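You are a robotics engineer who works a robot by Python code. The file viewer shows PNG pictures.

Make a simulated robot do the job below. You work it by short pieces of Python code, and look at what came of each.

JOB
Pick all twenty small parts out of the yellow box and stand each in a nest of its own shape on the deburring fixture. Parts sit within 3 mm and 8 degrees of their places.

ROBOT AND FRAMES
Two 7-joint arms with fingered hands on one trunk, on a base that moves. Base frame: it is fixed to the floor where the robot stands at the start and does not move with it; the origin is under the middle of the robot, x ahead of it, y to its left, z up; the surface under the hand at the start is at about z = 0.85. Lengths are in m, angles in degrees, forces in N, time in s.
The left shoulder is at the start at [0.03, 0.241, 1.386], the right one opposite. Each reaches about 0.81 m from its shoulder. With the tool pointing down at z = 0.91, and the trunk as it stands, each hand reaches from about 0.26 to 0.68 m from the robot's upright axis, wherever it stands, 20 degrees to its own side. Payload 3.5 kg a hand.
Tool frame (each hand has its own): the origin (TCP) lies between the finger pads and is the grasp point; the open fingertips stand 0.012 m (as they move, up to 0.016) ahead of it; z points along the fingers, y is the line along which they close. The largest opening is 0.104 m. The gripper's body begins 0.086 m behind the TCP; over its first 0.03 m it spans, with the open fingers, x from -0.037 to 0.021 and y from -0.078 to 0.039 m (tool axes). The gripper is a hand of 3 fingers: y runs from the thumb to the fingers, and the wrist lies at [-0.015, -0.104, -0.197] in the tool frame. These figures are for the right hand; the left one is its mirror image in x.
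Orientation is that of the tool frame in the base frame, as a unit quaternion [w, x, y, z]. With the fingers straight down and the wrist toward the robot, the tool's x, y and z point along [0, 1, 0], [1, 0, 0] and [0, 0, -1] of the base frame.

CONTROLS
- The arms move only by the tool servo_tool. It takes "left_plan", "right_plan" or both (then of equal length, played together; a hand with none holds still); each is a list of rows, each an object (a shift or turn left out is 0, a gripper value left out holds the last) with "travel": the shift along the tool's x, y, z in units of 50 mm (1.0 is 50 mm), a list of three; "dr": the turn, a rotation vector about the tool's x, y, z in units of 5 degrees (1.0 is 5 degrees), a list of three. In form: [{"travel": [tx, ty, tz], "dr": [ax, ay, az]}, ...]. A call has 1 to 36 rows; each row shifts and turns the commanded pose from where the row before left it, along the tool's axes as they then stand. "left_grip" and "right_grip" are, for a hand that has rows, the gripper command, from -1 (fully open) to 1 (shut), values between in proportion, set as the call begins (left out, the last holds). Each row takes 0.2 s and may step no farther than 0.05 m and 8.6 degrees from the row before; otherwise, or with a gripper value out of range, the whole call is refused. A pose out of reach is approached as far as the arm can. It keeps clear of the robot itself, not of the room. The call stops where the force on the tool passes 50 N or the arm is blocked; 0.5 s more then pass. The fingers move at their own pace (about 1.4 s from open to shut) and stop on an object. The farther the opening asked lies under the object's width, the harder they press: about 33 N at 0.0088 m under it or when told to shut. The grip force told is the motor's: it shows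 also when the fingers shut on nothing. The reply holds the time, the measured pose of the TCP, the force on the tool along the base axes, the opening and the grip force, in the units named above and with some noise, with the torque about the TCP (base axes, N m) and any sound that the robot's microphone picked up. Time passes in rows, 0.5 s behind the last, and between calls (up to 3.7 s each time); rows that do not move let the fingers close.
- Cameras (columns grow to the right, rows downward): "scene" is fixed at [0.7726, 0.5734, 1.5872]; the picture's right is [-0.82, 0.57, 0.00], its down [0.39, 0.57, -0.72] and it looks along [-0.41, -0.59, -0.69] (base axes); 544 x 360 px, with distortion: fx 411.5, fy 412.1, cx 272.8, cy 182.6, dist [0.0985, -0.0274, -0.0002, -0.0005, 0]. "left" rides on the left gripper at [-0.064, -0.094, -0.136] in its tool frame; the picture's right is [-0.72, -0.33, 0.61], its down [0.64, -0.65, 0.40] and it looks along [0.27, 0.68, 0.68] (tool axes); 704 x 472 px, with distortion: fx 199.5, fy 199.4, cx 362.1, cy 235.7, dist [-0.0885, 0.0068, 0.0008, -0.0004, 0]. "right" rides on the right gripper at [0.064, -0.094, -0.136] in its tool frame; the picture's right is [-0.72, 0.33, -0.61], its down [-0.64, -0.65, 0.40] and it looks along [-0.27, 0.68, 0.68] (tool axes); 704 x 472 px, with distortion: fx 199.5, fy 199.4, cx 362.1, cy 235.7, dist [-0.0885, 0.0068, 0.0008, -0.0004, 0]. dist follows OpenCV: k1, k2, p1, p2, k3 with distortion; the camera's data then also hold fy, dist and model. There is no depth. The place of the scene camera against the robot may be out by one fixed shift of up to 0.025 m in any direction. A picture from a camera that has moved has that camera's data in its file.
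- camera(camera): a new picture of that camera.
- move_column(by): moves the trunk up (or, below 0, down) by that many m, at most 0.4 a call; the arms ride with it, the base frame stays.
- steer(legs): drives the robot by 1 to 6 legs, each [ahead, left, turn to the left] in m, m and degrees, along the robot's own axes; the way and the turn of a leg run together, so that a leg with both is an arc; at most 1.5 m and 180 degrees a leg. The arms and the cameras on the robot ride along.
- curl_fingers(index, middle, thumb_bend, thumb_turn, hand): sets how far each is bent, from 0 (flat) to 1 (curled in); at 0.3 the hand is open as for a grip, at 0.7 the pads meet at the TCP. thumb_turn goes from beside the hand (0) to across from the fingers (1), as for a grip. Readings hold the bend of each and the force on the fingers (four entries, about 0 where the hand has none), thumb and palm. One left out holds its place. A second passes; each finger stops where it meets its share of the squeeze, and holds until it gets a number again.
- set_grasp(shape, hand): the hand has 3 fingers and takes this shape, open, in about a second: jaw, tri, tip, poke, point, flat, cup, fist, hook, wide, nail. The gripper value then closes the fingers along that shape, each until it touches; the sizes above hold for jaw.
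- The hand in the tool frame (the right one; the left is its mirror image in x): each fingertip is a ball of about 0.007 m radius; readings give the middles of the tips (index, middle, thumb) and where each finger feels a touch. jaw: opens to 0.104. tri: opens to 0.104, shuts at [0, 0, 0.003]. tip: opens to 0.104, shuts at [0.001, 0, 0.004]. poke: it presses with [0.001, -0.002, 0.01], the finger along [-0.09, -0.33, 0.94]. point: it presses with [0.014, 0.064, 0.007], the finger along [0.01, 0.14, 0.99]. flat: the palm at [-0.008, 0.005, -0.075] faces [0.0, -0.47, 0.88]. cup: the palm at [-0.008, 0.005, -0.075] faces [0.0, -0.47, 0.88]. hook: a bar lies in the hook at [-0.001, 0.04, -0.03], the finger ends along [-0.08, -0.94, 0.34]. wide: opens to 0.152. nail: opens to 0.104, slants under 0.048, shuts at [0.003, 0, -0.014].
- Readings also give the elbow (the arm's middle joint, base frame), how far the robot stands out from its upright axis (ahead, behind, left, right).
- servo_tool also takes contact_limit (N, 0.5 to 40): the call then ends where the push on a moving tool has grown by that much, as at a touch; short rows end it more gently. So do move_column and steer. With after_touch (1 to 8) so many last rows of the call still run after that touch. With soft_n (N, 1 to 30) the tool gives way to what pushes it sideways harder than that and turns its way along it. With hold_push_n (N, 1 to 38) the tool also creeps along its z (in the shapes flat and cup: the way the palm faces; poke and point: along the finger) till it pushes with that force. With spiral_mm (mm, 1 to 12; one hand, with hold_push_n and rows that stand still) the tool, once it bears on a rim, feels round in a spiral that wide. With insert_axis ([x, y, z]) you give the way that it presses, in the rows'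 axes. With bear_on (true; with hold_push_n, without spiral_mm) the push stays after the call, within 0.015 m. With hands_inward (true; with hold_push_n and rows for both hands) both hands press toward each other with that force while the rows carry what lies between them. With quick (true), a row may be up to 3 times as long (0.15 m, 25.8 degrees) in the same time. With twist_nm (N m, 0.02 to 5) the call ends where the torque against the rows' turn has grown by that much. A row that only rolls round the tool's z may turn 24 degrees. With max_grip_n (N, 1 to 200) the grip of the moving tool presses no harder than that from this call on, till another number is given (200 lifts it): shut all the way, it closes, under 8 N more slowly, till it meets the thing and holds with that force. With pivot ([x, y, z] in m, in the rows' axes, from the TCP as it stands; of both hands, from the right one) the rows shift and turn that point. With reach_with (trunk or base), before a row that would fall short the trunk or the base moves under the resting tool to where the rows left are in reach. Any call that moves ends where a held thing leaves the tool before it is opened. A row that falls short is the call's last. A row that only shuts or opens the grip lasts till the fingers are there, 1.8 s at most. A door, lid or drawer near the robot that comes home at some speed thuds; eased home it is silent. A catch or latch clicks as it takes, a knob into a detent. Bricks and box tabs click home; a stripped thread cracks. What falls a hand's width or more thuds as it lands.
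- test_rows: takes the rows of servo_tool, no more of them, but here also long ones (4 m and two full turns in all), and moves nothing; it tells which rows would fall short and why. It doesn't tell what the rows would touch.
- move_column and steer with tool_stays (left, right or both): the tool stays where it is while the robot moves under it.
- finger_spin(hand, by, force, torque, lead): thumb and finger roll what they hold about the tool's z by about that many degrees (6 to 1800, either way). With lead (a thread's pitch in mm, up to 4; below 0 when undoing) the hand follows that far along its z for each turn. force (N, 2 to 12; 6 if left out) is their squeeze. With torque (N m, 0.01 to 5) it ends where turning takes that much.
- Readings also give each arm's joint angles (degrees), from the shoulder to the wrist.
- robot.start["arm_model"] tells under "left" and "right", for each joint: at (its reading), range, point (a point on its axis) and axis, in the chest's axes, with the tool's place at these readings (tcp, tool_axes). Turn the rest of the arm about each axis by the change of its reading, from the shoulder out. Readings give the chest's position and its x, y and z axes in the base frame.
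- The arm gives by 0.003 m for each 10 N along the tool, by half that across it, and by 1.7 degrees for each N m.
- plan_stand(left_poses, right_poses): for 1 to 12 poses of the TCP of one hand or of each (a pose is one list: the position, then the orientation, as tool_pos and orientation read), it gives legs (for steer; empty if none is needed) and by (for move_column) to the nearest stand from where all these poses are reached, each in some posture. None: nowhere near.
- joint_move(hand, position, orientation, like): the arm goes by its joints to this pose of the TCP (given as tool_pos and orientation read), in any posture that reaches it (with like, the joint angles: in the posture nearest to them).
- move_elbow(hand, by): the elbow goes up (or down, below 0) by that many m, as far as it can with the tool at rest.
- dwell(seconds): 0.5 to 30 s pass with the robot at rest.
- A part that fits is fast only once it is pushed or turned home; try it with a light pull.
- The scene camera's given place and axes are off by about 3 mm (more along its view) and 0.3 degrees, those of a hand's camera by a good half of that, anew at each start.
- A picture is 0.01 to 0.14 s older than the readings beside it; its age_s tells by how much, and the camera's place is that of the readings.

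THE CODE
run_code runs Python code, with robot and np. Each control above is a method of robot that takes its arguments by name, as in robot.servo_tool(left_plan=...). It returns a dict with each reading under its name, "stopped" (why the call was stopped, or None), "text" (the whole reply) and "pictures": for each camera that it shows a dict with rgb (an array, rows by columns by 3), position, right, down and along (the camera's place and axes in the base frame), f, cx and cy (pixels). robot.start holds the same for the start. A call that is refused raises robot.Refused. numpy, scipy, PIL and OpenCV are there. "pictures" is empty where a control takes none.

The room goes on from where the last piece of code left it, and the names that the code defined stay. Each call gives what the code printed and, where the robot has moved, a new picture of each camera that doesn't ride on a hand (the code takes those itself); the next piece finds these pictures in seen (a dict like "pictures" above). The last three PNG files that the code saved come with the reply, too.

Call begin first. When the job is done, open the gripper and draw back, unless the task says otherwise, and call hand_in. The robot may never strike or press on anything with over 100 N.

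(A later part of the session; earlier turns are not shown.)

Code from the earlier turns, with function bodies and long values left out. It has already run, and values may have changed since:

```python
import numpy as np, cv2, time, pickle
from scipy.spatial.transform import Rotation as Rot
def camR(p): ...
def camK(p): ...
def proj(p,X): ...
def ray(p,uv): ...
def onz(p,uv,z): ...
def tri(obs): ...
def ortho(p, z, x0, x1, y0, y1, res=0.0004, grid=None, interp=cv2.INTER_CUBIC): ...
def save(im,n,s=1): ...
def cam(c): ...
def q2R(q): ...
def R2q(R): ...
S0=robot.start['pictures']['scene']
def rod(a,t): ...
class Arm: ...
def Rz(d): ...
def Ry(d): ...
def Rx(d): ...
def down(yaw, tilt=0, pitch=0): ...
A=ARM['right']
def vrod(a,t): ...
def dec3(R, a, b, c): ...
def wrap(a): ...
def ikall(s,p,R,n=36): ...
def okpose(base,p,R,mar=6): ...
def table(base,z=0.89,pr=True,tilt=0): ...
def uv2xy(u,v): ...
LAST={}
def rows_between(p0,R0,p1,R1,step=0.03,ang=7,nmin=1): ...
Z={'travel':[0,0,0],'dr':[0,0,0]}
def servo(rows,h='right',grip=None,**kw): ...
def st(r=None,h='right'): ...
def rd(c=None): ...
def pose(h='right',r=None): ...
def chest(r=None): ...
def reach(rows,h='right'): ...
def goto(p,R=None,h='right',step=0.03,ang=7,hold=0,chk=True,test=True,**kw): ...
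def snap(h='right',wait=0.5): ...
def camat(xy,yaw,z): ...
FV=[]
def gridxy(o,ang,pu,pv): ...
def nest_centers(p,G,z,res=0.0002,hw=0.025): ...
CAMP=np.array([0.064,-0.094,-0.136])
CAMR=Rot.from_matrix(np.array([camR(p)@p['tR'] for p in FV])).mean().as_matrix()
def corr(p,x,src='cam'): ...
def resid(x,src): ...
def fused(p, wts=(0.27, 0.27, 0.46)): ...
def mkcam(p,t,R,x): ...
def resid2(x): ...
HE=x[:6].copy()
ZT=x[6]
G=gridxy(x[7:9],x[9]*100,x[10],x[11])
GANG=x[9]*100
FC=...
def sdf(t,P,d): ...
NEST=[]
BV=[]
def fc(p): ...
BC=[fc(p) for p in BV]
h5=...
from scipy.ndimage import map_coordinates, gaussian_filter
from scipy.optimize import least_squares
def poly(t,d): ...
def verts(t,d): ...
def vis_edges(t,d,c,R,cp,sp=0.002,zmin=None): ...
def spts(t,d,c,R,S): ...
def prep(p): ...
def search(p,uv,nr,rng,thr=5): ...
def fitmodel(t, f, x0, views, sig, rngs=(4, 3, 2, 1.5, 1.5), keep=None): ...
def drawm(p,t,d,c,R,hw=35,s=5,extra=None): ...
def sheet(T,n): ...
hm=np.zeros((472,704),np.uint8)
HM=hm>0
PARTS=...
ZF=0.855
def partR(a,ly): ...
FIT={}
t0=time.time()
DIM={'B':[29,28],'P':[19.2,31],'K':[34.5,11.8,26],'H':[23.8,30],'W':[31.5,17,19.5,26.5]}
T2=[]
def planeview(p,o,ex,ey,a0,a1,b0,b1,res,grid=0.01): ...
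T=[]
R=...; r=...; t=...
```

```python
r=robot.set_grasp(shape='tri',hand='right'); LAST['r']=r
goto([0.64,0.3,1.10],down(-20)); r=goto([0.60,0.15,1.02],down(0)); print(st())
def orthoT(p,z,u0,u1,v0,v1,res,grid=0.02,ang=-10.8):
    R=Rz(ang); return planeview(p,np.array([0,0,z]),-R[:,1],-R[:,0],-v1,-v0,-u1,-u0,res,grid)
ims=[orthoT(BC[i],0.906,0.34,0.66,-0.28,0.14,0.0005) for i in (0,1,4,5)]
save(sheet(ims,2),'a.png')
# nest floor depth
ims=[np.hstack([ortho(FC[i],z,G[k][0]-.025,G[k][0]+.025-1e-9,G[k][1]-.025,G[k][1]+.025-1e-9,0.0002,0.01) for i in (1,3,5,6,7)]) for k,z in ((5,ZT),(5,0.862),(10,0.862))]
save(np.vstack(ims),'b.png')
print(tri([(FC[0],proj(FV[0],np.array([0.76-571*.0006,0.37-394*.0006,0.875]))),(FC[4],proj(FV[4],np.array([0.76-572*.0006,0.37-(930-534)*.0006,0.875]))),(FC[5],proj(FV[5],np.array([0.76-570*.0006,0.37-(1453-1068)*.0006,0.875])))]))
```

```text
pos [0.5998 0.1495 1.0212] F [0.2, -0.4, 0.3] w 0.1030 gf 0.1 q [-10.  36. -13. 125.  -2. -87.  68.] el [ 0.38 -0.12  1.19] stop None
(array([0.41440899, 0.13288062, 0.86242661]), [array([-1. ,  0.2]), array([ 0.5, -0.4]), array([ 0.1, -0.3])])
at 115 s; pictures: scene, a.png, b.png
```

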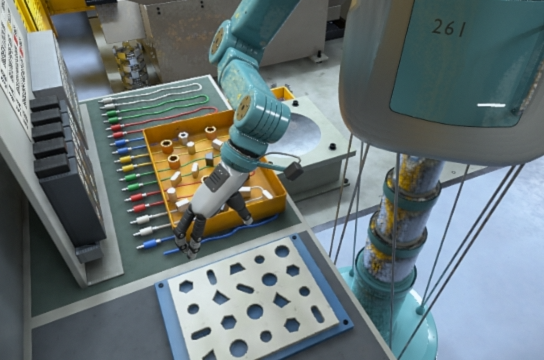

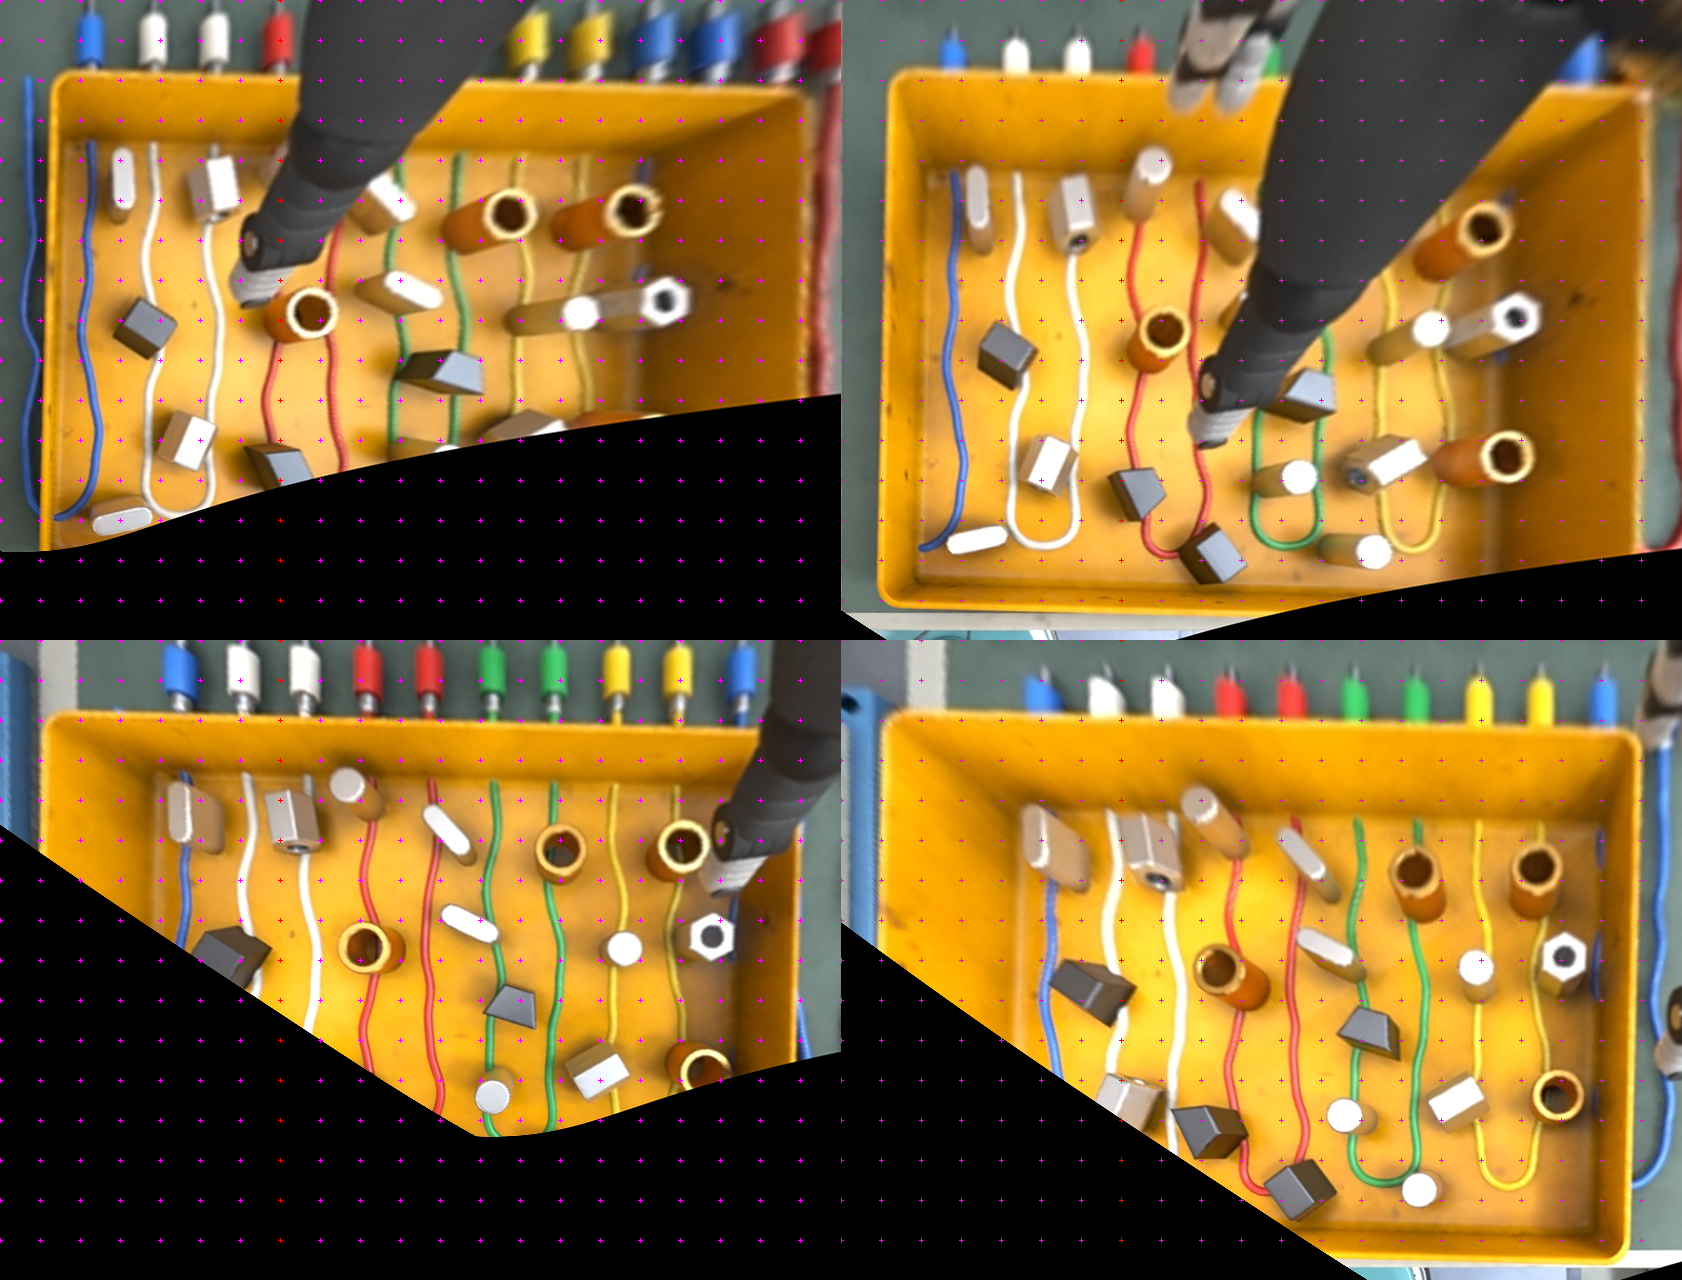

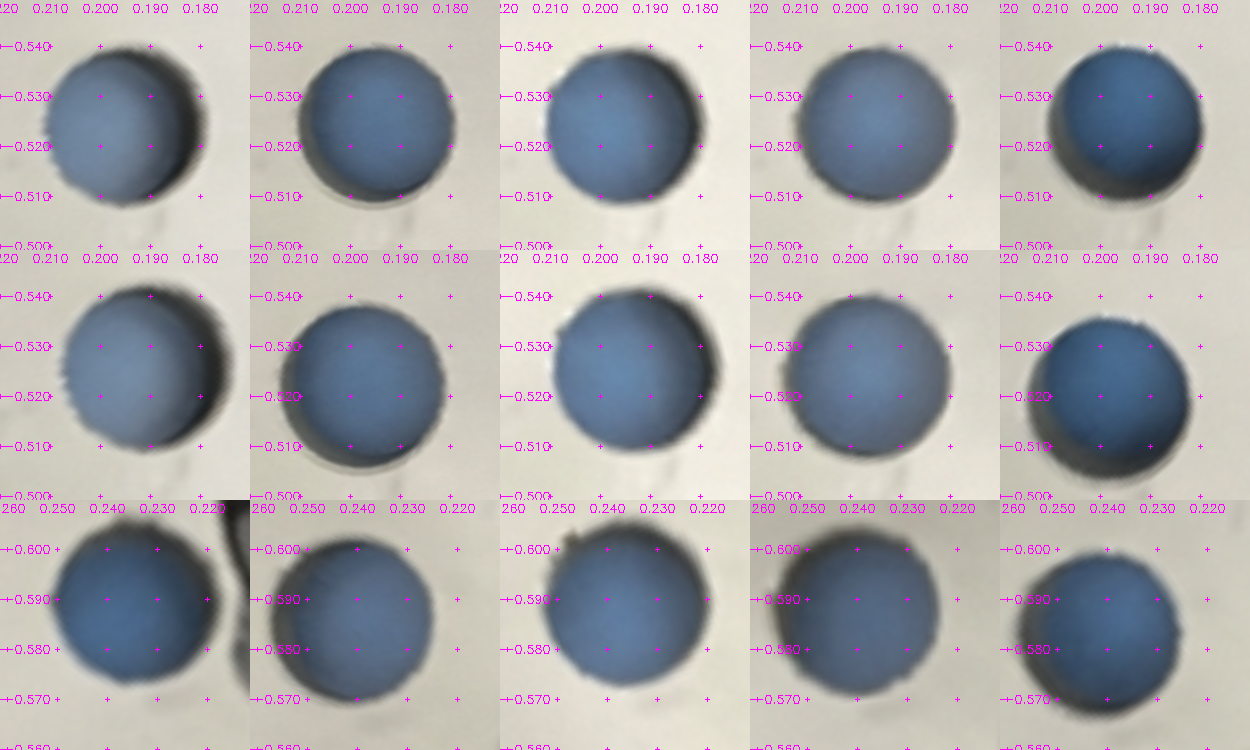

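```python
def pnp(p,z=None):
    t,R=fused(p); q=mkcam(p,t,R,HE); o=nest_centers(q,G,ZT); ks=list(o); uv=np.array([o[k][0] for k in ks])
    def f(d): return np.r_[(onz(mkcam(p,t+d[:3],Rot.from_rotvec(d[3:]).as_matrix()@R,HE),uv,ZT)[:,:2]-G[ks]).ravel()/0.0002,d[:3]/0.001,d[3:]/0.001]
    s=least_squares(f,np.zeros(6),x_scale=0.001); return t+s.x[:3],Rot.from_rotvec(s.x[3:]).as_matrix()@R,len(ks)
def shift(d,R=None,n=1):
    R=pose()[1] if R is None else R
    return [{'travel':[float(v) for v in R.T@np.array(d)/n/0.05],'dr':[0,0,0]}]*n
goto([0.60,0.15,0.95],down(0))
acc=np.zeros(3); base=None
for d in [(0,0,0),(0,0,0),(.0005,0,0),(.0005,0,0),(0,.001,0),(0,0,-.001),(0,0,-.01),(0,0,-.01),(.003,.003,0),(-.004,-.004,.021),(0,.03,0),(0,-.03,0)]:
    servo(shift(d)); acc+=d; p=snap(); t,R,n=pnp(p)
    if base is None: base=t
    c,Rch=p['chest']; t3=c+Rch@A.fk(p['q'])[0]; R1=camR(p).T@CAMR; t1=p['position']-R1@CAMP
    print(np.round(acc*1000,1),'vis-cmd',np.round((t-base-acc)*1000,1),'tcp',np.round((p['tp']-t)*1000,1),'cam',np.round((t1-t)*1000,1),'fk',np.round((t3-t)*1000,1),n)
```

```text
[0. 0. 0.] vis-cmd [0. 0. 0.] tcp [-0.5 -1.3  0.1] cam [-1.3  0.4 -0.7] fk [-0.7 -1.2  0.1] 16
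[0. 0. 0.] vis-cmd [ 0.  -0.   0.1] tcp [-0.4 -1.3  0. ] cam [-1.2  0.4 -0.7] fk [-0.7 -0.7  0.6] 16
[0.5 0.  0. ] vis-cmd [-0.5 -0.   0.1] tcp [-0.4 -1.3  0. ] cam [-1.1  0.4 -0.7] fk [-0.7 -0.7  0.6] 16
[1. 0. 0.] vis-cmd [-0.6  0.4  0.2] tcp [-0.5  1.  -1.5] cam [-1.1  0.4 -0.8] fk [-0.4 -1.1  0.5] 16
[1. 1. 0.] vis-cmd [-0.1  0.2 -0.1] tcp [ 0.2 -1.1 -1.1] cam [-0.6 -0.6 -1.1] fk [-0.8 -1.4  0.2] 14
[ 1.  1. -1.] vis-cmd [-0.1  0.2  1. ] tcp [ 0.1 -1.1 -1.2] cam [-0.8 -0.6 -1.1] fk [-0.8 -1.4  0.2] 14
[  1.   1. -11.] vis-cmd [-0.8  0.7  1.1] tcp [-0.5 -0.5  0. ] cam [-1.4 -0.4 -0.4] fk [-0.5 -1.6  0.4] 12
[  1.   1. -21.] vis-cmd [-0.4  0.1  1.2] tcp [-0.9 -0.7 -0.7] cam [-0.2 -0.2 -0.5] fk [-1.1 -0.6  0.5] 13
[  4.   4. -21.] vis-cmd [-0.2 -0.1  1.5] tcp [-0.8 -0.   0.2] cam [-1.2  0.3 -1.6] fk [-1.  -1.3 -0. ] 14
[0. 0. 0.] vis-cmd [ 0.1 -0.4  0.6] tcp [ 0.  -0.9  0.8] cam [-1.3 -0.1 -0.2] fk [-1.1 -0.7 -0.1] 16
[ 0. 30.  0.] vis-cmd [ 0.2 -0.2  0.4] tcp [-0.8  0.4  0.5] cam [-0.9 -1.2 -0.3] fk [-0.1  0.1 -0.2] 15
[0. 0. 0.] vis-cmd [0.7 0.  0.9] tcp [-0.6  0.3 -0.4] cam [-1.2 -0.2 -1. ] fk [-0.8 -0.3 -0.6] 16
at 128 s; pictures: scene
```

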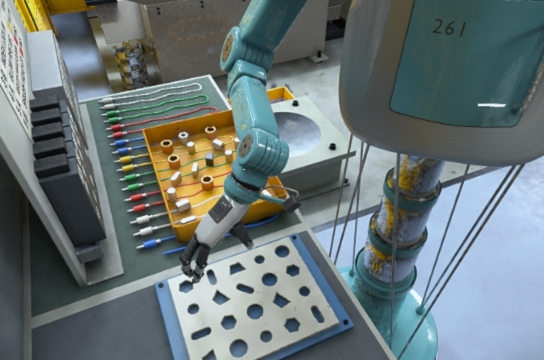

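```python
ZF=0.8535; ZN=0.8612
W={}
T=[]
for nm,(t,x_,y_,a,ly) in PARTS.items():
    d=DIM[t]; hz=(d[-1] if not ly else (d[0] if t=='H' else d[2]))/2
    f=lambda x:(d,np.array([x[0],x[1],x[2]+hz])/1000,partR(x[3],ly))
    c0=FIT[nm][1]; vs=[]
    for p in sorted(BC,key=lambda p:np.linalg.norm(p['position'][:2]-[x_,y_])):
        u=proj(p,c0)
        if 120<u[0]<600 and 20<u[1]<450 and not HM[int(u[1]),int(u[0])]: vs.append(p)
    vs=vs[:5]; best=None
    starts=[(0,0)] if not ly else [(0,0),(3,0),(-3,0),(0,3),(0,-3),(4,-4),(4,4)]
    for dx,dy in starts:
        x,e,n,sd=fitmodel(t,f,[c0[0]*1000+dx,c0[1]*1000+dy,ZF*1000,a,],vs,[3,3,0.7,8])
        sc=0
        for p in vs:
            S,_=vis_edges(t,*f(x),p['position'],0.0015); X,Tn=spts(t,*f(x),S); uv=proj(p,X); tg=proj(p,X+Tn*.01)-uv; tg/=np.linalg.norm(tg,axis=1,keepdims=True)+1e-12
            off,ok,g=search(p,uv,np.c_[-tg[:,1],tg[:,0]],1.0); sc+=np.sum(ok*np.minimum(g,20))
        if best is None or sc>best[0]: best=(sc,x,e)
    x=best[1]; print(nm,np.round(x,1),round(best[2],2),len(vs)); c=f(x)[1]; c[2]=ZF+hz/1000
    W[nm]=dict(t=t,c=c,R=f(x)[2],ly=ly,a=x[3],at='box')
    if ly: T+=[drawm(p,t,*f(x),hw=33,s=4) for p in (vs+vs)[:4]]
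save(sheet(T,4),'a.png')
h6=r'''
BOXC=Rz(-10.8)@np.array([0.4865,-0.0695,0]); BOXR=Rz(-12.1); ZRIM=0.907
def chain(P,n=5):
    P=np.array(P,float); return np.concatenate([np.linspace(P[i],P[i+1],n,endpoint=False) for i in range(len(P)-1)]+[P[-1:]])
def spheres(w,shape='tri'):
    y=w/2+7; k=(w-22)*0.26
    S=[chain([[0,-y,2.8,7.3],[0,-y-9,-17,9],[0,-35-k,-50,10.5],[0,-30,-88,16]])]
    xi,xm={'tri':(8.7,-8.7),'jaw':(6,-11),'tip':(0,None)}[shape]
    S.append(chain([[xi,y,3.7,7.3],[xi+1,y+8.5,-9.5,8],[xi+3,34.5+k,-33,9],[13,29,-80,10]]))
    if xm is not None: S.append(chain([[xm,y,3.7,7.3],[xm-1,y+14,-8,8],[xm-4,45.5+k,-33,9],[-16,32,-80,10]]))
    else: S.append(chain([[-9,-4,-47,7.3],[-10,5,-33,8],[-13,33,-33,9],[-16,32,-80,10]]))
    for x in (8,-8,-22): S.append(chain([[x,22,-92,15],[x,-55,-125,20]],5))
    S.append(chain([[-15,-70,-150,42],[-15,-104,-197,55]],3)); S.append(np.array([[64,-94,-136,22],[45,-100,-165,12]],float))
    return np.concatenate(S)/1000
def sdf3(t,d,P):
    a=sdf(t,P[:,:2],d[:-1]); b=np.abs(P[:,2])-d[-1]/2
    return np.where((a>0)&(b>0),np.hypot(a,b),np.maximum(a,b))
def clearance(p,R,w,shape='tri',skip=(),world=None,det=False):
    S=spheres(w,shape); X=S[:,:3]@R.T+p; r=S[:,3]; out={}
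    B=(X-BOXC)@BOXR; q=np.abs(B[:,:2])-np.array([0.133-.012,0.1855-.012])
    dd=np.linalg.norm(np.maximum(q,0),axis=1)+np.minimum(q.max(1),0)-.012
    a=np.abs(dd)-0.0025; b=X[:,2]-ZRIM
    out['wall']=(np.where((a>0)&(b>0),np.hypot(a,b),np.maximum(a,b))-r).min()
    F=(X-np.r_[G.mean(0),0])@Rz(GANG); onf=(np.abs(F[:,0])<0.137+r)&(np.abs(F[:,1])<0.112+r)
    out['floor']=(X[:,2]-r-np.where(onf,ZT,np.where(dd<0,ZF,0.85))).min()+0.002
    U=X@Rz(GANG); out['panel']=(np.hypot(np.maximum(0.725-U[:,0],0),np.maximum(U[:,1]-0.16,0))-r).min()
    for nm,o in (world or W).items():
        if nm in skip or np.linalg.norm(o['c']-p)>0.2: continue
        out[nm]=(sdf3(o['t'],DIM[o['t']],(X-o['c'])@o['R']*1000)/1000-r).min()
    k=min(out,key=out.get)
    return (out[k]*1000,k) if not det else {k:round(v*1000,1) for k,v in out.items() if v<0.02}
GW={'B':29,'P':19.2,'K':11.8,'H':23.8,'W':19.5}
GD={'B':7,'P':9,'K':6,'H':8.5,'W':6}   # tip centre below part top
GY={'B':0.9,'P':1.25,'K':0,'H':0.1,'W':0}
def grasp_pose(t,c,yaw,pitch=0,tilt=0):
    R=down(yaw,tilt,pitch); g=np.array(c)+[0,0,(DIM[t][-1]/2-GD[t])/1000]
    return g-R@np.array([0,GY[t]/1000,0.0033]),R
def gyaws(t,a):
    if t in 'BP': return list(range(-120,121,10))
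    if t=='K': return [wrap(a+90),wrap(a-90)]
    if t=='H': return [wrap(a+60*i) for i in range(6)]
    if t=='W': return [wrap(a+180),wrap(a)]   # first: fingers on the long side
'''
open('h6.py','w').write(h6); exec(h6)
for nm,o in W.items():
    if o['ly']: continue
    s=''
    for y in sorted(gyaws(o['t'],o['a'])):
        cl=[clearance(*grasp_pose(o['t'],o['c'],y,pt),GW[o['t']]+9,skip=[nm]) for pt in (0,)]
        s+=' %d:%.0f%s'%(y,cl[0][0],cl[0][1][:2] if o['t'] not in 'BP' else '')
    print(nm,s)
FULL={'n%d'%k:dict(t=n['t'],c=np.r_[n['xy'],ZN+DIM[n['t']][-1]/2000],R=Rz(n['ang'])) for k,n in enumerate(NEST)}
for k,n in enumerate(NEST):
    s=''
    for y in sorted(gyaws(n['t'],n['ang'])):
        cl=clearance(*grasp_pose(n['t'],FULL['n%d'%k]['c'],y),GW[n['t']]+7,skip=['n%d'%k],world=FULL)
        s+=' %d:%.0f%s'%(y,cl[0],cl[1] if n['t'] not in 'BP' else '')
    print(k,n['t'],s)
```

```text
B1 [ 493.1 -125.5  852.5   -2.5] 0.35 5
B2 [ 526.2 -244.8  852.8   -8.8] 0.37 5
B3 [ 515.  -312.9  853.9   -6.1] 0.32 5
B4 [ 386.8 -301.   853.3   10.8] 0.32 5
P1 [ 5.823e+02 -1.346e+02  8.541e+02  8.000e-01] 0.31 5
P2 [ 397.4 -181.2  853.6   -1.6] 0.35 4
P3 [ 349.2 -213.8  853.9   -3.6] 0.32 4
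P4 [ 4.647e+02 -2.685e+02  8.538e+02 -6.000e-01] 0.35 5
K1 [588.  -36.  853.4  -9.1] 0.34 5
K2 [396.5   1.9 853.2  90.7] 0.24 1
K3 [ 550.4 -183.3  852.4   31.4] 0.33 5
K4 [ 495.  -186.4  852.3   53.1] 0.35 5
H1 [ 462.  -318.1  853.3   15.2] 0.31 5
W1 [407.4 -97.  854.2 -75.5] 0.33 4
W2 [ 445.2 -202.   854.2  -28.6] 0.33 5
H2 [575.7 -91.3 854.1  -1.5] 0.32 5
H3 [432.5 -47.4 851.8 -34.3] 0.35 3
H4 [ 395.8 -243.   853.5  -71.1] 0.34 5
W3 [504.6 -36.7 854.   44.8] 0.33 5
W4 [ 360.9 -136.2  853.7   25.5] 0.31 3
B1  -120:12 -110:8 -100:6 -90:7 -80:4 -70:1 -60:2 -50:6 -40:12 -30:15 -20:15 -10:15 0:15 10:15 20:15 30:15 40:15 50:15 60:15 70:15 80:12 90:9 100:8 110:9 120:12
B2  -120:13 -110:12 -100:10 -90:7 -80:7 -70:10 -60:10 -50:7 -40:5 -30:2 -20:-2 -10:-4 0:-5 10:-4 20:-3 30:-0 40:4 50:10 60:10 70:11 80:6 90:5 100:7 110:11 120:15
B3  -120:-6 -110:-10 -100:-10 -90:-11 -80:-11 -70:-10 -60:-8 -50:-4 -40:1 -30:-1 -20:-4 -10:-7 0:-8 10:-7 20:-6 30:-3 40:1 50:1 60:-2 70:-3 80:-4 90:-3 100:-1 110:2 120:6
B4  -120:-9 -110:-10 -100:-10 -90:-10 -80:-10 -70:-10 -60:-10 -50:-10 -40:-11 -30:-7 -20:1 -10:9 0:11 10:5 20:-1 30:-6 40:-10 50:-11 60:-11 70:-10 80:-10 90:-10 100:-10 110:-11 120:-9
P1  -120:1 -110:3 -100:-0 -90:-6 -80:-10 -70:-10 -60:-10 -50:-10 -40:-10 -30:-10 -20:-9 -10:-10 0:-10 10:-10 20:-9 30:-9 40:-10 50:-10 60:-11 70:-6 80:2 90:0 100:-1 110:-6 120:-10
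P2  -120:6 -110:10 -100:11 -90:9 -80:7 -70:5 -60:7 -50:7 -40:5 -30:3 -20:2 -10:2 0:2 10:4 20:6 30:10 40:12 50:14 60:16 70:16 80:13 90:11 100:12 110:14 120:11
P3  -120:-5 -110:2 -100:9 -90:12 -80:7 -70:1 -60:-3 -50:-7 -40:-9 -30:-12 -20:-11 -10:-11 0:-11 10:-11 20:-8 30:-6 40:-1 50:3 60:6 70:10 80:7 90:2 100:-3 110:-7 120:-10
P4  -120:0 -110:1 -100:2 -90:-3 -80:-4 -70:-3 -60:-1 -50:2 -40:7 -30:10 -20:10 -10:12 0:15 10:15 20:12 30:10 40:9 50:11 60:6 70:2 80:2 90:3 100:4 110:6 120:9
K1  -99:-3wa 80:-10wa
K2  -179:-10wa 0:-9wa
K3  -58:1wa 121:11wa
K4  -36:8K3 143:14fl
H1  -164:-8wa -104:-10wa -44:-10wa 15:-4B3 75:-10wa 135:-1wa
W1  -75:15fl 104:11H3
W2  -28:5K4 151:4P2
0 B  -120:3 -110:1 -100:1 -90:2 -80:3 -70:3 -60:3 -50:3 -40:3 -30:1 -20:1 -10:-1 0:-5 10:-4 20:0 30:3 40:2 50:-0 60:-1 70:-1 80:-4 90:-6 100:-6 110:-3 120:3
1 H  -160:4floor -100:-2n0 -40:1n5 19:-2n5 79:1n2 139:4floor
2 P  -120:4 -110:3 -100:-0 -90:-1 -80:-1 -70:-0 -60:3 -50:4 -40:4 -30:4 -20:3 -10:2 0:2 10:-0 20:-1 30:-1 40:1 50:2 60:2 70:3 80:1 90:-1 100:-2 110:0 120:4
3 K  -10:2floor 169:2floor
4 P  -120:4 -110:4 -100:4 -90:4 -80:4 -70:4 -60:4 -50:4 -40:4 -30:4 -20:4 -10:3 0:1 10:-0 20:-1 30:-1 40:1 50:3 60:3 70:4 80:0 90:-2 100:-2 110:0 120:4
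5 B  -120:1 -110:-1 -100:-4 -90:-4 -80:-4 -70:1 -60:3 -50:3 -40:3 -30:2 -20:0 -10:-1 0:-0 10:-3 20:-3 30:1 40:3 50:-0 60:-4 70:-2 80:-1 90:-5 100:-6 110:-0 120:3
6 W  -160:2n2 19:-2n10
7 H  -175:3n3 -115:3n6 -55:4floor 4:-3n11 64:4floor 124:4floor
8 W  -100:3floor 79:-1n9
9 K  -145:2floor 34:-1n13
10 B  -120:1 -110:-0 -100:-3 -90:-3 -80:1 -70:3 -60:3 -50:3 -40:1 -30:-1 -20:-2 -10:-4 0:-6 10:-6 20:-2 30:3 40:3 50:3 60:1 70:2 80:-1 90:-4 100:-4 110:1 120:3
11 P  -120:3 -110:4 -100:0 -90:-2 -80:-2 -70:0 -60:4 -50:4 -40:3 -30:3 -20:3 -10:0 0:-2 10:-2 20:-0 30:4 40:4 50:4 60:4 70:4 80:4 90:4 100:4 110:4 120:4
12 K  -10:2n16 169:-1n8
13 W  -160:-1n9 19:2n17
14 H  -175:-4n10 -115:3n13 -55:4floor 4:-4n18 64:-0n15 124:4floor
15 B  -120:-2 -110:-0 -100:-3 -90:-6 -80:-5 -70:-3 -60:2 -50:3 -40:3 -30:3 -20:0 -10:-1 0:-2 10:-2 20:-1 30:1 40:3 50:3 60:3 70:-0 80:0 90:2 100:3 110:3 120:3
16 H  -145:4floor -85:4floor -25:4floor 34:4floor 94:-5panel 154:-5panel
17 P  -120:3 -110:2 -100:1 -90:-1 -80:-2 -70:0 -60:4 -50:4 -40:4 -30:4 -20:4 -10:4 0:4 10:4 20:4 30:4 40:4 50:4 60:4 70:4 80:4 90:4 100:-1 110:-2 120:4
18 K  -100:2floor 79:2floor
19 W  -10:3floor 169:-1n15
at 128 s; pictures: a.png
```

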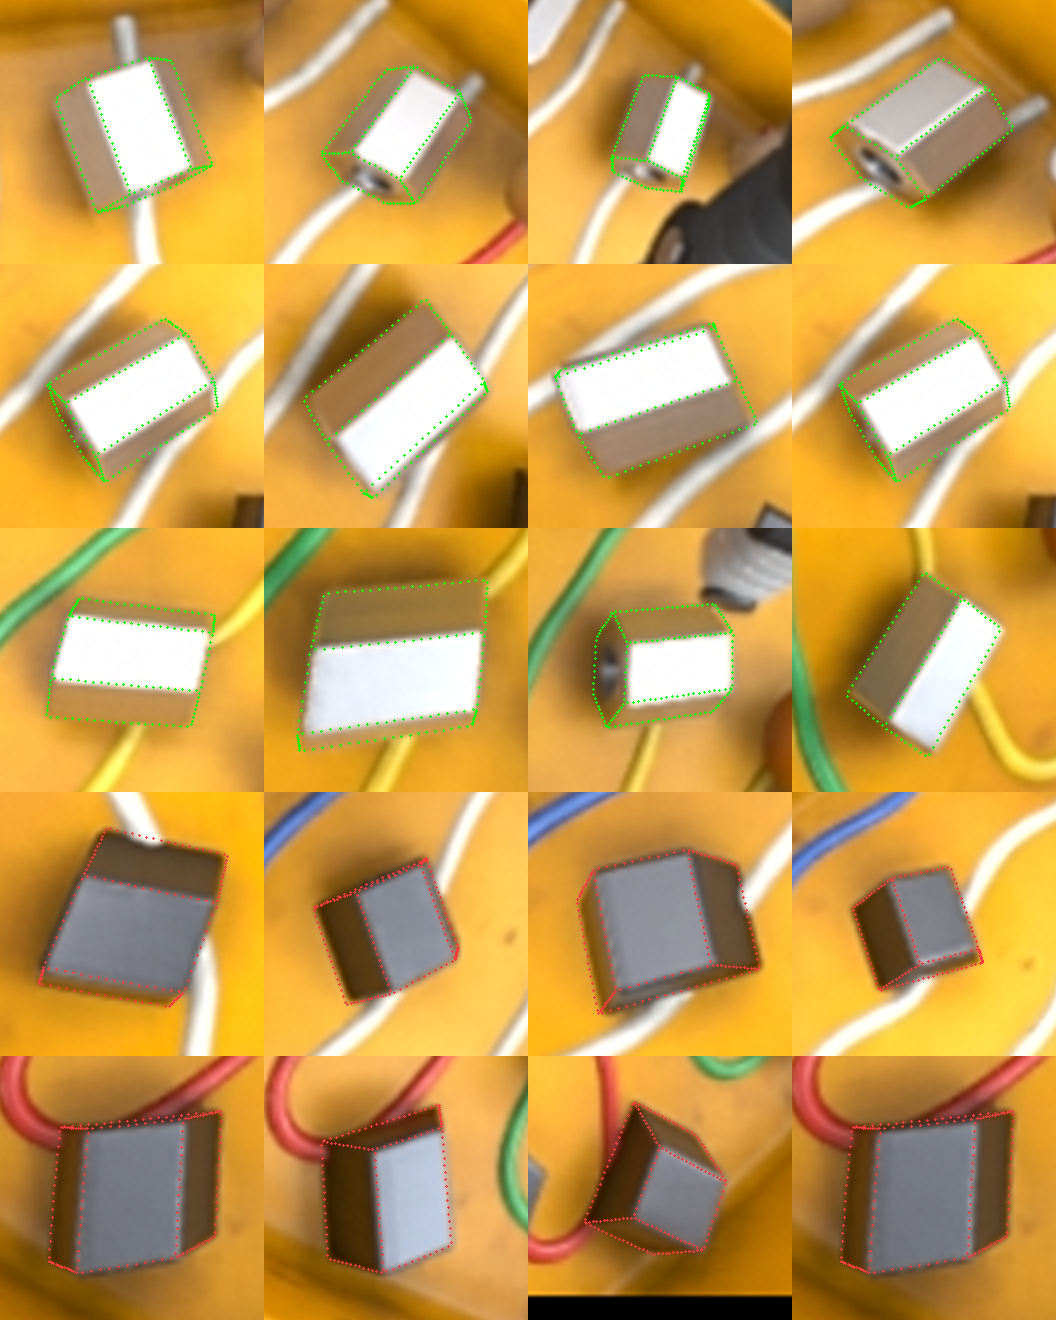

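```python
h7=r'''
def gval(w): return float(np.clip(1-w/52.0,-1,1))
def yawof(R): return np.degrees(np.arctan2(R[1,1],R[0,1]))
def plan_path(wps,p0=None,R0=None,step=0.03,ang=7):
    if p0 is None: p0,R0=pose()
    rows=[]
    for p,R in wps:
        rows+=rows_between(p0,R0,np.array(p,float),R,step,ang); p0,R0=np.array(p,float),R
    return rows
def follow(wps,**kw):
    rows=plan_path(wps,**kw)
    s=reach(rows[:36])
    if s: raise RuntimeError('UNREACH '+s)
    for p,R in wps: r=goto(p,R,**kw)
    return r
def fpose(p=None):
    p=p or snap(); return fused(p)
def settle(pt,Rt,tol=0.0007,n=2):
    for i in range(n):
        t,R=fpose(); e=pt-t; a=np.degrees(Rot.from_matrix(R.T@Rt).magnitude())
        if np.linalg.norm(e)<tol and a<0.4: break
        servo(rows_between(t,R,pt,Rt,0.01,3))
    return e*1000,a
def line(d,step,**kw):
    d=np.array(d,float); n=int(np.ceil(np.linalg.norm(d)/step-1e-6)); return servo(shift(d,n=n),**kw)
HELD={}
def pick(nm,yaw,pitch=0,extra=9,force=12,pose_=None,wopen=None,shape='tri',up=0.075):
    o=W[nm]; t=o['t']; pg,Rg=pose_ or grasp_pose(t,o['c'],yaw,pitch); w=wopen or GW[t]+extra
    cl=min(clearance(pg+[0,0,dz],Rg,w,shape,skip=[nm]) for dz in np.arange(0,0.06,0.005)); print('pick clearance',cl)
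    assert cl[0]>0.5
    goto(pg+[0,0,up],Rg,grip=gval(w),hold=2)
    goto(pg+[0,0,0.03],Rg,step=0.015)
    settle(pg+[0,0,0.03],Rg)
    r=line([0,0,-0.03],0.003,contact_limit=4)
    if r['stopped']: raise RuntimeError('touch on the way down '+r['stopped']+st())
    p0=snap(); t0,R0=fused(p0); print('at grasp err',np.round((t0-pg)*1000,1),'w',p0['w'])
    r=servo([Z]*7,grip=1,max_grip_n=force)
    p1=snap(); t1,R1=fused(p1); r=LAST['r']; print('held w',r['right_width'],r['right_fingertips'],r['right_finger forces'],r['right_mean force'])
    tm=(t0+t1)/2
    HELD.clear(); HELD.update(nm=nm,t=t,c=R1.T@(o['c']-tm),R=R1.T@o['R'],p0=p0,p1=p1,w=r['right_width'])
    assert r['right_width']>GW[t]/1000-0.006
    line([0,0,0.01],0.0035); r=line([0,0,up-0.01],0.015)
    p2=snap(); HELD['p2']=p2; print('lifted',st(),LAST['r']['right_mean force'])
    o['at']='hand'; o['c0']=o['c'].copy(); o['c']=np.array([0,0,5.])
    return p0,p1,p2
def toolcam(p): return mkcam(p,np.zeros(3),np.eye(3),HE)
'''
open('h7.py','w').write(h7); exec(h7)
goto([0.56,0.0,0.97],down(-10))
ps=pick('B1',-10)
save(sheet([drawm(toolcam(p),'B',DIM['B'],HELD['c'],HELD['R'],hw=45,s=6,extra=p['tips']) for p in ps],3),'a.png')
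print(HELD['c'])
```

```text
pick clearance (np.float64(15.29999999999998), 'floor')
at grasp err [0.2 0.5 0.7] w 0.037
held w 0.0236 [[0.0092, 0.018, 0.0032], [-0.009, 0.0188, 0.0031], [0.0, -0.0201, 0.0028]] [5.1, 5.6, 0.1, 0.0, 10.6, 0.0] [-0.3, -0.4, -0.03]
lifted pos [ 0.493  -0.1255  0.9539] F [0.3, 0.1, -2.1] w 0.0237 gf 12.1 q [-66.  21.  24. 121.  -4. -38.  67.] el [ 0.18 -0.23  1.3 ] stop None [0.5, -0.08, -1.13]
[-0.00045403  0.00090234  0.01086861]
at 143 s; pictures: scene, a.png
```

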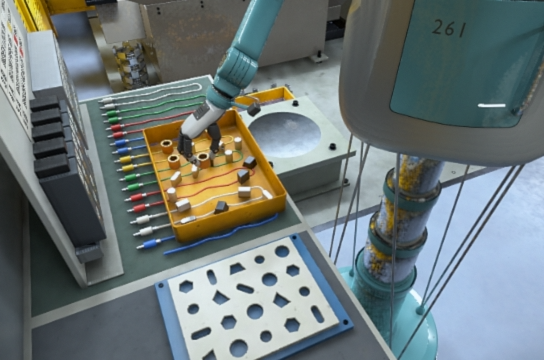

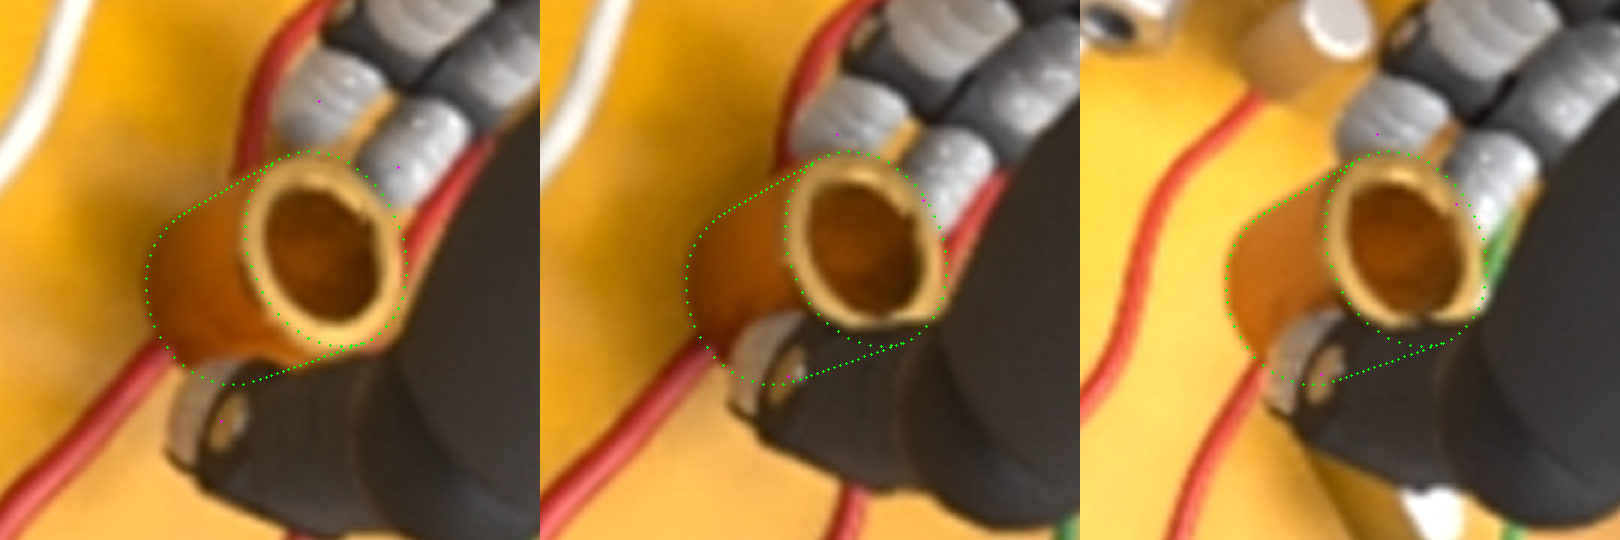

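```python
h8=r'''
def occl(q,w,shape,held=True,grow=2.0,thumb_only=False,parts=True):
    m=np.zeros((472,704),np.uint8); tc=toolcam(q)
    S=spheres(w,shape); S=S[:16] if thumb_only else S[:48]
    for s in S:
        v=s[:3]-tc['position']; v/=np.linalg.norm(v); e1=np.cross(v,[1,0,0]); e1/=np.linalg.norm(e1); e2=np.cross(v,e1)
        a=np.linspace(0,2*np.pi,14)[:,None]; u=proj(tc,s[:3]+(s[3]+grow/1000)*(np.cos(a)*e1+np.sin(a)*e2))
        if u.min()>-5000: cv2.fillConvexPoly(m,cv2.convexHull(u.astype(np.int32)),1)
    cv2.fillPoly(m,[np.array([[385,255],[420,183],[560,225],[610,210],[704,220],[704,472],[545,472],[505,380],[440,305],[385,325]])],1)
    def hull(cam_,t,c,R):
        u=proj(cam_,verts(t,np.array(DIM[t])+2*grow)[0]@R.T+c)
        if u.min()>-5000: cv2.fillConvexPoly(m,cv2.convexHull(np.round(u).astype(np.int32)),1)
    if held and HELD: hull(tc,HELD['t'],HELD['c'],HELD['R'])
    if parts and not thumb_only:
        for o in W.values():
            if o['at']!='hand' and o['c'][1]>0.05: hull(q,o['t'],o['c'],o['R'])
    return m>0
def inhand(ps,sig=(1,1,0.5,1.5,1.5,2),shape='tri',rngs=(3,2,1.5,1.2)):
    t=HELD['t']; vs=[]
    for p in ps:
        q=toolcam(p); q['mask']=occl(p,p['w']*1000,shape,held=False,grow=1.5,thumb_only=True); vs.append(q)
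    c0=HELD.setdefault('c_pri',HELD['c'].copy()); R0=HELD.setdefault('R_pri',HELD['R'].copy())
    f=lambda x:(DIM[t],c0+x[:3]/1000,Rot.from_rotvec(x[3:],degrees=True).as_matrix()@R0)
    x,e,n,sd=fitmodel(t,f,np.zeros(6),vs,np.array(sig)/np.sqrt(len(ps)*2),rngs)
    _,HELD['c'],HELD['R']=f(x); print('inhand d',np.round(x,2),'rms %.2f n %d'%(e,n),'c',np.round(HELD['c']*1000,1))
    return x
ND={'B':[31.4],'P':[21.55],'K':[36.9,14.5],'H':[26.2],'W':[34.2,19.05,21.7]}
def outline(P,sp=1.5,gap=1.5):
    X=[];N=[]
    for a,b in zip(P,np.roll(P,-1,0)):
        L=np.linalg.norm(b-a); e=(b-a)/L; n=np.array([e[1],-e[0]])
        ss=np.arange(gap,L-gap,sp) if L>8 else np.linspace(0.25,0.75,2)*L
        for s in ss: X.append(a+e*s); N.append(n)
    return np.array(X),np.array(N)
def nest_samples():
    out=[]
    for k,n in enumerate(NEST):
        X,N=outline(poly(n['t'],ND[n['t']])[0]); R=Rz(n['ang'])[:2,:2]
        out.append((k,X@R.T/1000+n['xy'],N@R.T))
    R=Rz(GANG)[:2,:2]; u0,u1,v0,v1=PLATE
    X,N=outline(np.array([[u1,v0],[u1,v1],[u0,v1],[u0,v0]]),4,6); out.append((-1,X@R.T/1000+G.mean(0),-N@R.T))
    return out
def crossings(q,X,N,mask):
    s=np.arange(3.6,-3.01,-0.2)/1000; P=X[:,None,:]+s[None,:,None]*N[:,None,:]
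    uv=proj(q,np.concatenate([P,np.full(P.shape[:2]+(1,),ZT)],-1))
    ok=(uv[...,0].min(1)>60)&(uv[...,0].max(1)<700)&(uv[...,1].min(1)>4)&(uv[...,1].max(1)<467)
    ui=np.clip(np.round(uv).astype(int),0,[703,471]); ok&=~mask[ui[...,1],ui[...,0]].any(1)
    I=map_coordinates(q['rgb'][...,0].astype(float),[uv[...,1],uv[...,0]],order=1); bg=I[:,:4].mean(1); J=I/np.maximum(bg,1)[:,None]
    lo=J<0.72; i=lo.argmax(1); ok&=lo.any(1)&(i>4)&(bg>90); i=np.maximum(i,1); ar=np.arange(len(X))
    off=s[i]+0.0002*(0.72-J[ar,i])/np.maximum(J[ar,i-1]-J[ar,i],1e-6)
    return off,ok
def locate(p,shape='tri',verbose=True,near=None):
    t,R=fused(p); t=t+OFFS; d=np.zeros(6); occ={o.get('nest') for o in W.values()}
    SS=[s for s in nest_samples() if s[0] not in occ]; X=np.concatenate([s[1] for s in SS]); N=np.concatenate([s[2] for s in SS]); K=np.concatenate([np.full(len(s[1]),s[0]) for s in SS])
    mk=lambda d:mkcam(p,t+d[:3],Rot.from_rotvec(d[3:]).as_matrix()@R,HE)
    for it in range(2):
        q=mk(d); mask=occl(q,p['w']*1000,shape,grow=3); off,ok=crossings(q,X,N,mask)
        dist=np.linalg.norm(X-q['position'][:2],axis=1); ok&=dist<0.24
        if ok.sum()<15: print('locate: too few'); return t,R
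        uv=proj(q,np.c_[X+off[:,None]*N,np.full(len(X),ZT)][ok]); wt=(1/(1+(np.linalg.norm(X-t[:2],axis=1)/0.1)**2))[ok]
        def f(d):
            r=((onz(mk(d),uv,ZT)[:,:2]-X[ok])*N[ok]).sum(1)/0.0004; r=np.sign(r)*np.sqrt(np.log1p(r*r))
            return np.r_[r*wt*0.6,d[:2]/0.0008,d[2]/0.0005,d[3:]/0.0012]
        s=least_squares(f,d,x_scale=0.001); d=s.x
    if verbose: print('locate d',np.round(d[:3]*1000,1),np.round(np.degrees(d[3:]),2),'n',ok.sum(),'rms %.2f'%(np.std(((onz(mk(d),uv,ZT)[:,:2]-X[ok])*N[ok]).sum(1))*1000))
    p['dbg']=np.c_[X,np.full(len(X),ZT)][ok]; p['loc']=mk(d)
    return t+d[:3],Rot.from_rotvec(d[3:]).as_matrix()@R
def place_pose(k,yaw):
    # tool pose that seats the held part in nest k, with tool heading nearest to yaw
    n=NEST[k]; t=n['t']; Rh=HELD['R']
    if t in 'BP':
        Rw=Rh.T; Rw=Rz(yaw-yawof(Rw))@Rw
    else:
        sym={'K':180,'H':60,'W':360}[t]
        Rw=min([Rz(n['ang']+a)@Rh.T for a in range(0,360,sym)],key=lambda R:abs(wrap(yawof(R)-yaw)))
    c=np.r_[n['xy'],ZN+DIM[t][-1]/2000]
    return c-Rw@HELD['c'],Rw
'''
open('h8.py','w').write(h8); exec(h8)
OFFS=np.zeros(3); PLATE=[-132,132,-106,106]
for it in range(3):
    _,X,N=nest_samples()[-1]; res={i:[] for i in range(4)}; U=Rz(GANG)[:2,:2]
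    for q in FC:
        off,ok=crossings(q,X,N,HM); ok&=np.linalg.norm(X-q['position'][:2],axis=1)<0.2; Nu=N@U
        for i,m in enumerate([Nu[:,0]>.9,Nu[:,0]<-.9,Nu[:,1]>.9,Nu[:,1]<-.9]):
            if (ok&m).sum()>10: res[i].append(np.median(off[ok&m])*1000)
    print({i:np.round(v,1) for i,v in res.items()})
    PLATE=[PLATE[i]+np.median(res[i])*(1 if i%2==0 else -1) for i in range(4)]; print(PLATE)
inhand([HELD['p2']])
pp,Rp=place_pose(0,-10); print(pp,yawof(Rp),clearance(pp,Rp,36))
goto([0.50,0.0,0.965],Rp); goto(pp+[0,0,0.08],Rp); goto(pp+[0,0,0.018],Rp,step=0.015)
p=snap(); inhand([HELD['p2'],p]); t,R=locate(p); pp,Rp=place_pose(0,-10); print((pp-t)*1000,Rot.from_matrix(Rp@R.T).as_rotvec(degrees=True))
im=p['rgb'].copy()
for u in proj(p['loc'],p['dbg']): im[int(round(u[1])),int(round(u[0]))]=(255,0,0)
save(im,'a.png',2); save(drawm(toolcam(p),'B',DIM['B'],HELD['c'],HELD['R'],hw=60,s=6),'b.png')
```

```text
{0: array([-1.2, -1.2, -1.4, -1.4, -1.1, -1.3]), 1: array([-1.7, -1.6, -1.7, -1.1, -1.5]), 2: array([-1.6, -1.8, -1.7, -1.6, -1.4, -1.3, -1.6, -1.6]), 3: array([-2.1, -1.8, -1.9, -2.1, -2. , -1.6, -2.2, -2. , -2. ])}
[np.float64(-133.2695733375581), np.float64(133.559155717101), np.float64(-107.62753644817352), np.float64(108.02223132862629)]
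{0: array([ 0.1,  0.1, -0.2, -0.2,  0.2, -0.1]), 1: array([-0.2,  0. , -0.1,  0.4,  0.1]), 2: array([ 0.1, -0.2,  0. ,  0. ,  0.2,  0.3, -0. ,  0. ]), 3: array([-0.1,  0.3,  0.1, -0. , -0. ,  0.4, -0.2, -0. ,  0.1])}
[np.float64(-133.2782047028117), np.float64(133.51015084494657), np.float64(-107.61187418644273), np.float64(108.05016264363796)]
{0: array([ 0.1,  0.1, -0.2, -0.2,  0.2, -0.1]), 1: array([-0.2,  0. , -0.2,  0.4,  0.1]), 2: array([ 0.1, -0.2,  0. , -0. ,  0.2,  0.3, -0. , -0. ]), 3: array([-0.1,  0.3,  0.2, -0. , -0. ,  0.4, -0.2, -0. ,  0.1])}
[np.float64(-133.27787054995392), np.float64(133.5097163204332), np.float64(-107.61211826692748), np.float64(108.05439077104238)]
inhand d [ 0.22  0.14  0.05 -0.01  0.59  0.07] rms 0.26 n 60 c [-0.2  1.  10.9]
[0.46264672 0.15425007 0.88611215] -9.999999999999998 (np.float64(3.8023129407992444), 'floor')
inhand d [ 0.08 -0.27  0.11  0.01  0.68  0.07] rms 0.32 n 118 c [-0.4  0.6 11. ]
locate d [1.2 0.2 0.2] [0.   0.01 0.03] n 585 rms 0.38
[  0.54477624  -0.23849375 -18.17432177] [-0.24508828 -0.11441146 -0.11916323]
at 148 s; pictures: scene, a.png, b.png
```

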